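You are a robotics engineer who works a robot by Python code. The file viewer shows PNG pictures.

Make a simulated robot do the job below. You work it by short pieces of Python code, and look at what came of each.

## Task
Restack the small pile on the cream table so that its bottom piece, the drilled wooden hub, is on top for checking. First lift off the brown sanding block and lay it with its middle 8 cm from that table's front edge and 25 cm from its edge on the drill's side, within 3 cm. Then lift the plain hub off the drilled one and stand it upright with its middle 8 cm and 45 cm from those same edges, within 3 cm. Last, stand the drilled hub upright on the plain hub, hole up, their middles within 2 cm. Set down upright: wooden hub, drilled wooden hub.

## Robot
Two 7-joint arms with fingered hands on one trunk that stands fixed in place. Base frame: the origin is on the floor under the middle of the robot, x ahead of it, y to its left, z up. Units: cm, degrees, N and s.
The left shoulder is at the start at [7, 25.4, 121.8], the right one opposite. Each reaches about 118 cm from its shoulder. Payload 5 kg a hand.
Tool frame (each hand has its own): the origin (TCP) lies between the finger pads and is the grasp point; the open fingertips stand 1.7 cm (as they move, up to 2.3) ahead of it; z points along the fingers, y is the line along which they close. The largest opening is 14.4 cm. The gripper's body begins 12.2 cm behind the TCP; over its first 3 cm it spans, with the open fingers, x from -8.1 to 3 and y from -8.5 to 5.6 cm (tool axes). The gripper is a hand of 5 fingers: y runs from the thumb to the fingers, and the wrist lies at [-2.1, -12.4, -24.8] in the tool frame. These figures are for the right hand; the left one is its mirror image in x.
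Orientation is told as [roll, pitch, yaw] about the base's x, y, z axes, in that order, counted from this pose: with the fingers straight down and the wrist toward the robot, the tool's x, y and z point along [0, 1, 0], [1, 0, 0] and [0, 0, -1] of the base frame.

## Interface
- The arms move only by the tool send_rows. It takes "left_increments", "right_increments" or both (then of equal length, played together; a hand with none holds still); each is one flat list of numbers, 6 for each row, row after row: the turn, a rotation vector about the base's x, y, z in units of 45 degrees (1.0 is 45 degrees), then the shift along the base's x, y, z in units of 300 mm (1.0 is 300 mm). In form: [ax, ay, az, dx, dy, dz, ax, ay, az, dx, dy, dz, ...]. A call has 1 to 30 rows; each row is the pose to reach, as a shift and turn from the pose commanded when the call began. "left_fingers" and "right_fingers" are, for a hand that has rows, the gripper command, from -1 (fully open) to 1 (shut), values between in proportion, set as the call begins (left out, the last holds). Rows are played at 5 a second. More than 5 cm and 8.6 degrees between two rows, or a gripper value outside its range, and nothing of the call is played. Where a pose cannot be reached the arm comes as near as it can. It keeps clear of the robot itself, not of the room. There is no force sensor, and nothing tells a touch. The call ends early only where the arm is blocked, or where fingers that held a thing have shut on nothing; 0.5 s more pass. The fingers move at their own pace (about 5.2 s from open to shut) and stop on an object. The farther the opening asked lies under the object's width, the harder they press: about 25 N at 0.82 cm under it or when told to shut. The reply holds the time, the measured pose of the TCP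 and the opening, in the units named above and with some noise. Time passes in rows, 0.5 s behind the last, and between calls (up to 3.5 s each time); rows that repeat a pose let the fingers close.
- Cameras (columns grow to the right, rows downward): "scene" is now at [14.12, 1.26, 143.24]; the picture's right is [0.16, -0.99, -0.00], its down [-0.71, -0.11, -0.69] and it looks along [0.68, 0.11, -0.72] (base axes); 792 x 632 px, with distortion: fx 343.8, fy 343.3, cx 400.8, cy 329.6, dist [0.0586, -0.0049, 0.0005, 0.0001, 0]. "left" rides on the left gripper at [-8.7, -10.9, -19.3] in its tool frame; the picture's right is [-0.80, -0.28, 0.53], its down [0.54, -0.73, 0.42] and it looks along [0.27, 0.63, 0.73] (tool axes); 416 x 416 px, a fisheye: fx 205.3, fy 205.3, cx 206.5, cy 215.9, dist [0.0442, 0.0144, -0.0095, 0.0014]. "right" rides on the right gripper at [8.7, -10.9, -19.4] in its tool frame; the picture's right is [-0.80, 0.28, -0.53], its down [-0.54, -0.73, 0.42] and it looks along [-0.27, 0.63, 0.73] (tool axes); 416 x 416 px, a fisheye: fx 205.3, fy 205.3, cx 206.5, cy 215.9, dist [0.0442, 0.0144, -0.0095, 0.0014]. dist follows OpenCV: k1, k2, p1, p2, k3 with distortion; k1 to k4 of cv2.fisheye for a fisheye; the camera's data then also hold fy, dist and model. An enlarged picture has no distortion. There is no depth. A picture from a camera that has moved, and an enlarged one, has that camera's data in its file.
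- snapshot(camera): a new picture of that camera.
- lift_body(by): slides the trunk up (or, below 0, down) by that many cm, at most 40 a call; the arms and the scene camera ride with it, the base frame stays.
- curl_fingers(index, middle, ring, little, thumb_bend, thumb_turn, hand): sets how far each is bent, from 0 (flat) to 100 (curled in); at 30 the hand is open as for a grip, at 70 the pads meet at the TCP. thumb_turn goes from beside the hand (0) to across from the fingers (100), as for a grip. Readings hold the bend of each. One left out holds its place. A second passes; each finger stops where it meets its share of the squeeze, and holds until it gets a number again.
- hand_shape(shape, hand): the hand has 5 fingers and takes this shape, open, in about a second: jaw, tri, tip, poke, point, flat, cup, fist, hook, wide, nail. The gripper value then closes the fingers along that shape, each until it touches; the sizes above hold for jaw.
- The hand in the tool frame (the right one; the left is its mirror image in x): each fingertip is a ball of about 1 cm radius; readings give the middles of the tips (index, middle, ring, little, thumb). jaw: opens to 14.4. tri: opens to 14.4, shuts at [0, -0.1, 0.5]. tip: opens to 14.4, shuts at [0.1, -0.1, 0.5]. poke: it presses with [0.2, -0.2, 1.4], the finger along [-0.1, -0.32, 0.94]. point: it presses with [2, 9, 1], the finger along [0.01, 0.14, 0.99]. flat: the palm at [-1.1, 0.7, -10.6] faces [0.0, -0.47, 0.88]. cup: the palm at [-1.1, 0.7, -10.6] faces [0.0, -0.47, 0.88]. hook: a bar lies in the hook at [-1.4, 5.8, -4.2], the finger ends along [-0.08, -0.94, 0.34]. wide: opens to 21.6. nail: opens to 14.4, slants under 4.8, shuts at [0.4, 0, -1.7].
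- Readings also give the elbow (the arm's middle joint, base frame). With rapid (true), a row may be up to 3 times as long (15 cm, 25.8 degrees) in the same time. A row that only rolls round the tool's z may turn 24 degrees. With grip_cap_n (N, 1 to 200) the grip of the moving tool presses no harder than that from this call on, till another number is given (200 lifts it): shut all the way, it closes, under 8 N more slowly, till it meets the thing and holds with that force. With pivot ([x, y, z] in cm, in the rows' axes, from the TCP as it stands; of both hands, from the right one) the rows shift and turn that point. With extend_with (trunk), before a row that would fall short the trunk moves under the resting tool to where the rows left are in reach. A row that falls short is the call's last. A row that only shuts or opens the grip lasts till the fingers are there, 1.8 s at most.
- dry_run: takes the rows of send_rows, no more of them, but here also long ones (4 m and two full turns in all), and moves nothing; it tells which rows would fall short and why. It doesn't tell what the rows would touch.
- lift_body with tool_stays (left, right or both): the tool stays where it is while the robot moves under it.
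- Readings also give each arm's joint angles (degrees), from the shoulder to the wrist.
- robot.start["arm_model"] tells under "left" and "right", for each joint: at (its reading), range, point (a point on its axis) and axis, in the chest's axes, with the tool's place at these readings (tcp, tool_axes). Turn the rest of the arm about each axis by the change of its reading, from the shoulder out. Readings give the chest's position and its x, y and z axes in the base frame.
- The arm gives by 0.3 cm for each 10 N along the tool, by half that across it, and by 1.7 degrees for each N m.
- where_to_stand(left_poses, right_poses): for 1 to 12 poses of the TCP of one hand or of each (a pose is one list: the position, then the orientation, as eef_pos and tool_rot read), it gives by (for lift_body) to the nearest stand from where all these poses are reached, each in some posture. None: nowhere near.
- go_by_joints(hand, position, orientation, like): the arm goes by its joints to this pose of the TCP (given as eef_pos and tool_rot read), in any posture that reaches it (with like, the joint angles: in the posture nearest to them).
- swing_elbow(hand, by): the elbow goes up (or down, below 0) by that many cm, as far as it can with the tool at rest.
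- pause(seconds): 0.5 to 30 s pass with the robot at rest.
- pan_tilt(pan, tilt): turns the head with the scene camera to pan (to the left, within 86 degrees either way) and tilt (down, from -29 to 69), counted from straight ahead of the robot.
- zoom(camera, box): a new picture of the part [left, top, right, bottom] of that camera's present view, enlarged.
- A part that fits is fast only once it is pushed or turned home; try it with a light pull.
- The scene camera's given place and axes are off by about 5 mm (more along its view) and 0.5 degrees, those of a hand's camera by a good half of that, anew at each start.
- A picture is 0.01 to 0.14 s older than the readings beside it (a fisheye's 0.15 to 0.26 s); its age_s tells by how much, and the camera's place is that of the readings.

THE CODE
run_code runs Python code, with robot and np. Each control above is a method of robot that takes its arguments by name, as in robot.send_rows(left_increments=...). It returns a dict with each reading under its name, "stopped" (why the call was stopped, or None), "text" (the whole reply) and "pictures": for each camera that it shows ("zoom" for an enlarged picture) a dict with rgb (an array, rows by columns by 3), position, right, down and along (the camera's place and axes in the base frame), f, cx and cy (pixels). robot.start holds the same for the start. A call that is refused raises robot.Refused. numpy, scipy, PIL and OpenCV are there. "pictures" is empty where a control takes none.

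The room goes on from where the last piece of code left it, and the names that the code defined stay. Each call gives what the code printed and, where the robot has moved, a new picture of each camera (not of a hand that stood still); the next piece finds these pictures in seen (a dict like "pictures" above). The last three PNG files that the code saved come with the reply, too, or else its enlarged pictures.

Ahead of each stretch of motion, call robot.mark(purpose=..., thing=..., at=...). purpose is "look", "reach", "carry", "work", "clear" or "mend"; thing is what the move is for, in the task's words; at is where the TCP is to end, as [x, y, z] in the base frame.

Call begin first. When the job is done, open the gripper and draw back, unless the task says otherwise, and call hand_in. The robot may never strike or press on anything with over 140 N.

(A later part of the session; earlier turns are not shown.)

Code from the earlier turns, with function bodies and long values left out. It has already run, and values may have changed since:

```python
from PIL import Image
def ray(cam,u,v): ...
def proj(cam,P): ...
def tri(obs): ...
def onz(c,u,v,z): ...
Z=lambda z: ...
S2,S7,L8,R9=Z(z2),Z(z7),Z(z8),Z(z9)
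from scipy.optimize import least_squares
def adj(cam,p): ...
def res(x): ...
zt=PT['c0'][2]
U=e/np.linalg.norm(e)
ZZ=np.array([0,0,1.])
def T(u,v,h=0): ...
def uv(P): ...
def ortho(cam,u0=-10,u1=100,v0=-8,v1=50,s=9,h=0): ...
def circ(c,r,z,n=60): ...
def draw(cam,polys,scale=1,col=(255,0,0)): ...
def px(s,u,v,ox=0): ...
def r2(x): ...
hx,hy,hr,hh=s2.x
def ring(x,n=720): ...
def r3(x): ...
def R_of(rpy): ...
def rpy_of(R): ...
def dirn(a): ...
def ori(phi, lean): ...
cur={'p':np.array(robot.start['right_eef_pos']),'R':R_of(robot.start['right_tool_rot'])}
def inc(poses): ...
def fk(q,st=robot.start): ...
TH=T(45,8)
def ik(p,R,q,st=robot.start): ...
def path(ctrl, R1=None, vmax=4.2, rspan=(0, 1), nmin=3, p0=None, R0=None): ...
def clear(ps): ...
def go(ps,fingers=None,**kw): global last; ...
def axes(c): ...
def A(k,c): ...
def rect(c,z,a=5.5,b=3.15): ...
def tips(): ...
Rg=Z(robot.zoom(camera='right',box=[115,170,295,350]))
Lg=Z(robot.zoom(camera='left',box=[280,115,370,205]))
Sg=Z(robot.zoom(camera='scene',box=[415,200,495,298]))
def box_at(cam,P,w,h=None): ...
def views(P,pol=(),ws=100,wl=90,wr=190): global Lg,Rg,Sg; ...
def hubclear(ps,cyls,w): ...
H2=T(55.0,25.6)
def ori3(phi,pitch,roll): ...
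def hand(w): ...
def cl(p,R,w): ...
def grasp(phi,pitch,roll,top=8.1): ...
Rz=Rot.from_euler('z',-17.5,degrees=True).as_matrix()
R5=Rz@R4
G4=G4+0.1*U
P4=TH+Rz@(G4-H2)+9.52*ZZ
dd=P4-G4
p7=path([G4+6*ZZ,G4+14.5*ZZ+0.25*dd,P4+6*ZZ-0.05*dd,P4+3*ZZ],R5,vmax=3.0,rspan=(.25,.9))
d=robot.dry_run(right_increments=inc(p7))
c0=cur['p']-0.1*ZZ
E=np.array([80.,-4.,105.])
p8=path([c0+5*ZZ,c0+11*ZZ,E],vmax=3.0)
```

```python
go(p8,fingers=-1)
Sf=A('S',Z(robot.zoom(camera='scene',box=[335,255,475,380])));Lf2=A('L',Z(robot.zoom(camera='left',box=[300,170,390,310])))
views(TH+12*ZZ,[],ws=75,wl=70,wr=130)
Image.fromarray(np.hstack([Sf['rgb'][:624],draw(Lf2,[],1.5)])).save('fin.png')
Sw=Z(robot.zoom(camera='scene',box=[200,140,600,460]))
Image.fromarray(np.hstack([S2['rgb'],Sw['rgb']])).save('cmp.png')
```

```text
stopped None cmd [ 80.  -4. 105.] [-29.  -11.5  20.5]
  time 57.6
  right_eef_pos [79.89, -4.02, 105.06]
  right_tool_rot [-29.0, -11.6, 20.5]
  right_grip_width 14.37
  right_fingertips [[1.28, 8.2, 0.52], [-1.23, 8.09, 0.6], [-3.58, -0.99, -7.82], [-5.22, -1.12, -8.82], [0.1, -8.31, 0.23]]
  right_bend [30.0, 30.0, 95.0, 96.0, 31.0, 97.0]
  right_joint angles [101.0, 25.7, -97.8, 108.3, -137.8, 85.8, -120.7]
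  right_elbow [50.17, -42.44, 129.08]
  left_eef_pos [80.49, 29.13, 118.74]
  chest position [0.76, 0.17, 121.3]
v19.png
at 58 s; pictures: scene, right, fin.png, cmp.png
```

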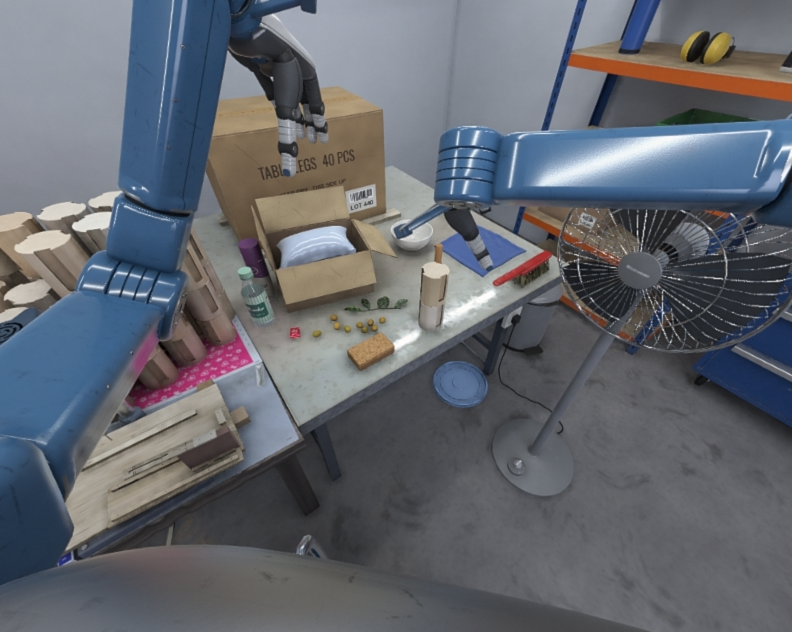

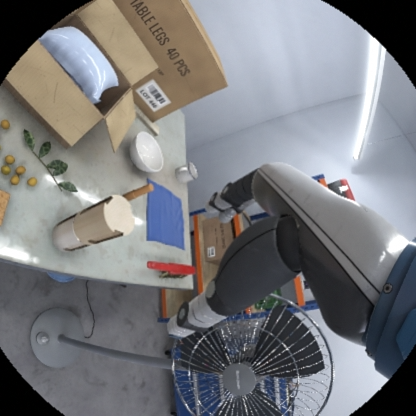

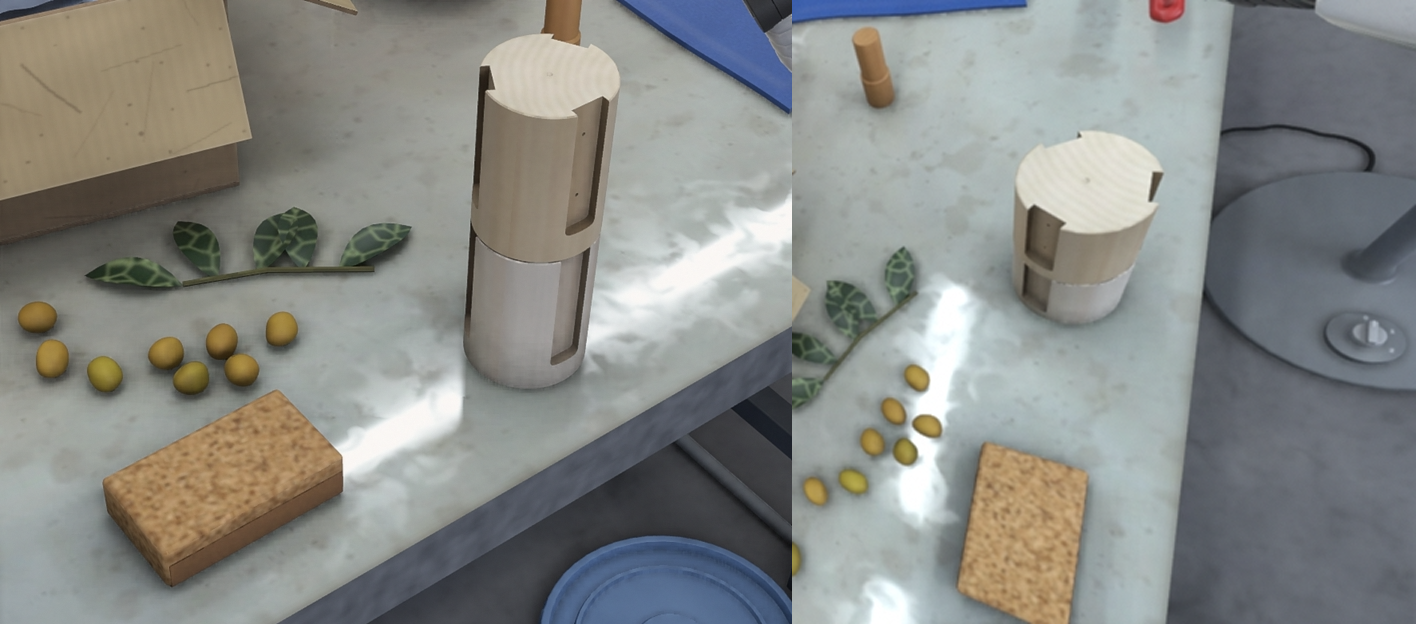

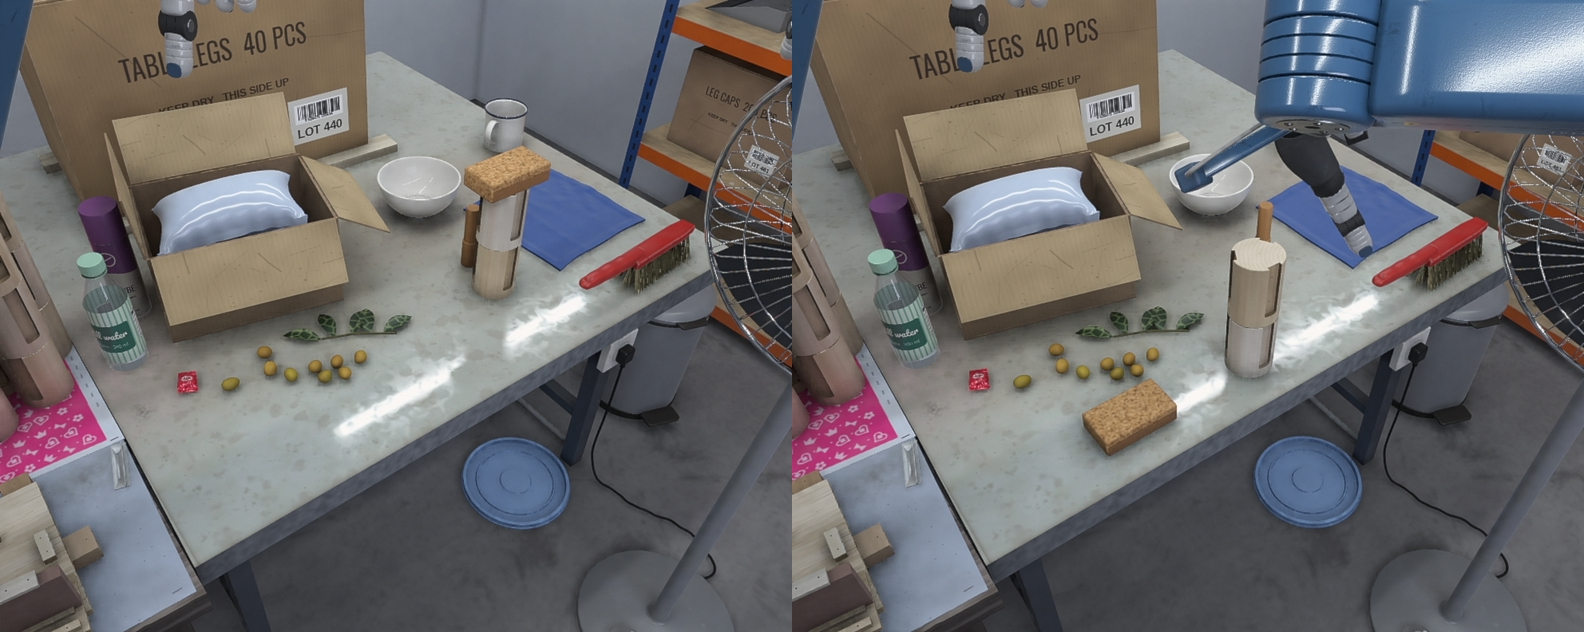

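View /workdir/runs/start0/v19.png

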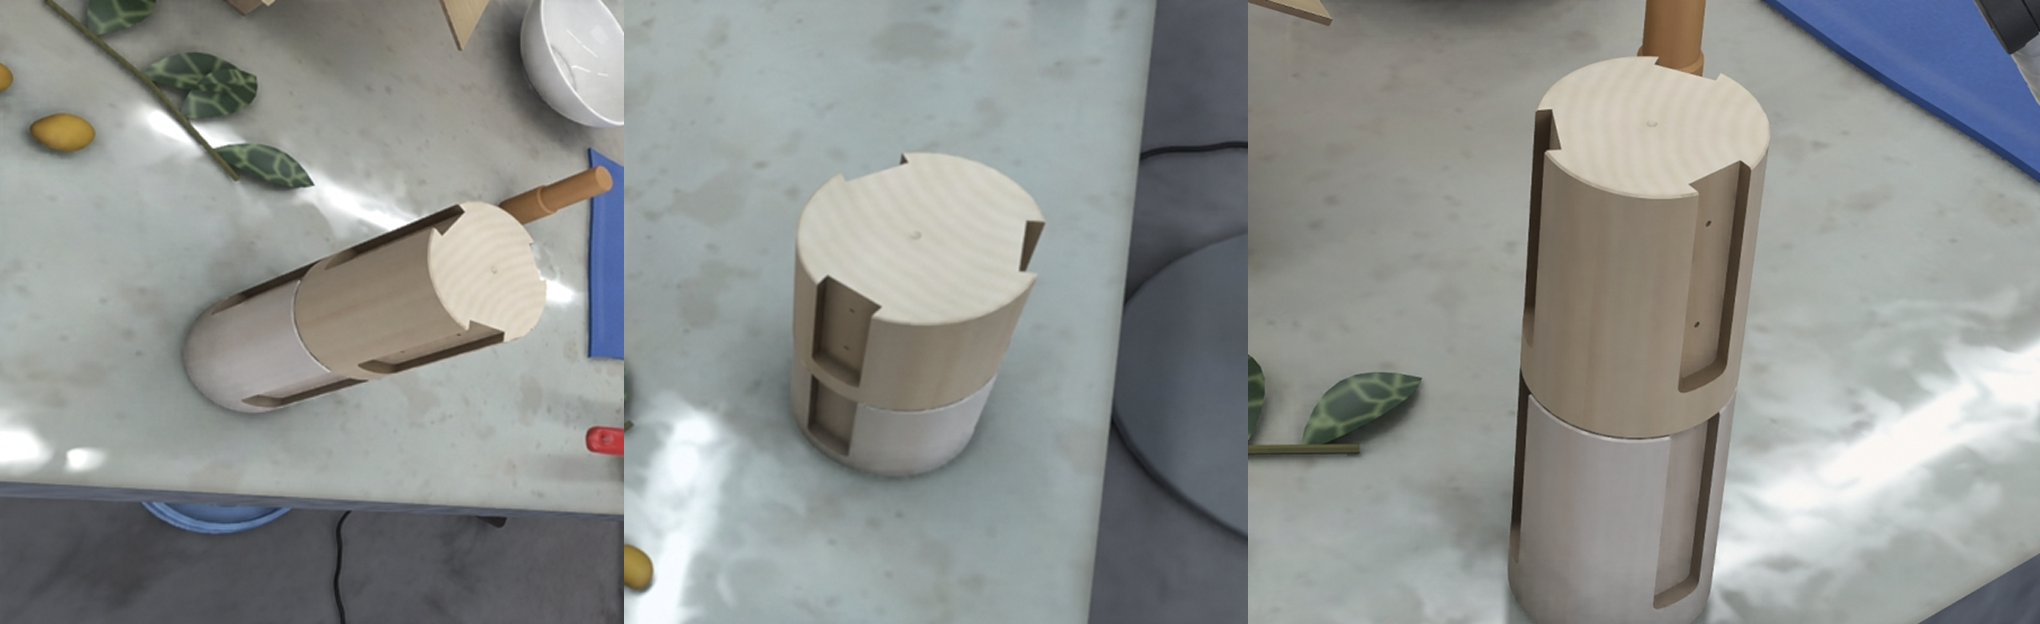

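View /workdir/runs/start0/fin.png

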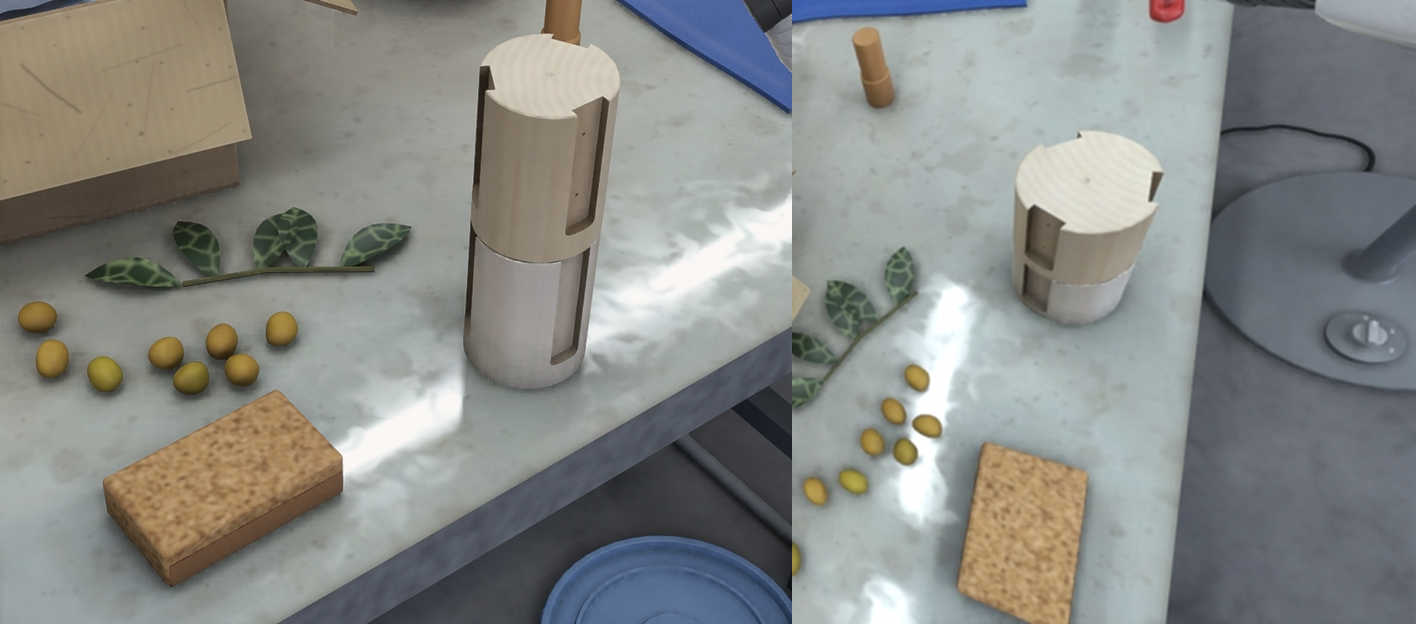

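View /workdir/runs/start0/cmp.png

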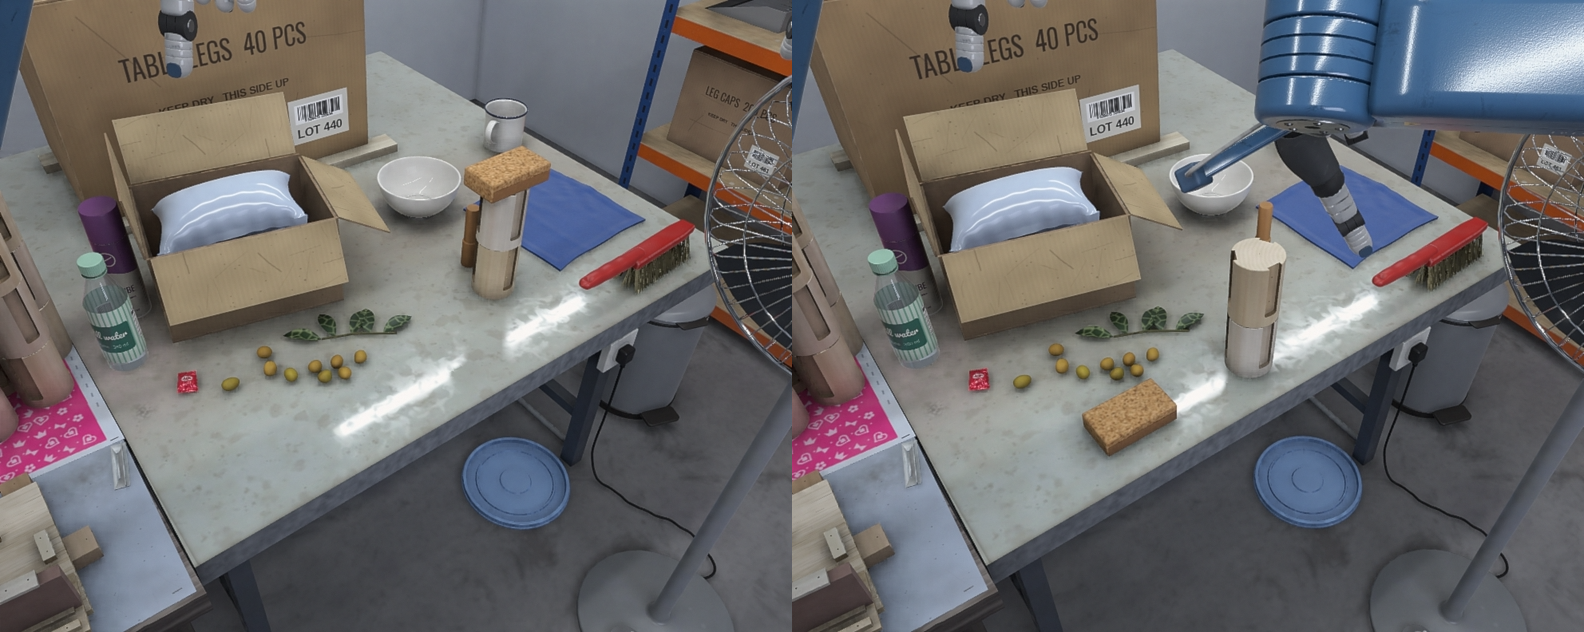

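```python
c,r=tri([(Rg,*px(1.5,494,270)),(Lg,*px(1.5,915,235,624)),(Sg,1652-1248,124)]);print('drilled top',uv(c),r)
print('block',uv(np.mean([onz(Sf,*p,zt+2.75) for p in[(105,483),(277,391),(342,458),(169,559)]],0)))
Q=np.array([onz(Sf,*p,zt)[:2] for p in[(466,357),(490,381),(525,389),(560,383),(582,362)]])
print('plain base',uv([*least_squares(lambda x:np.linalg.norm(Q-x,axis=1)-3.55,TH[:2]).x,zt]))
print('peg',uv(tri([(Rg,*px(1.5,604,179)),(Lf2,*px(1.5,866,36,792))])[0]))
```

```text
drilled top [45.15  7.96 19.12] [0.41, 0.26, 0.18]
block [24.54  7.86  2.75]
plain base [44.83  7.87  0.  ]
peg [61.97 25.02 11.17]
at 58 s; pictures: none, as the robot has not moved
```

Request:
hand_in()

```text
Handed in.
```

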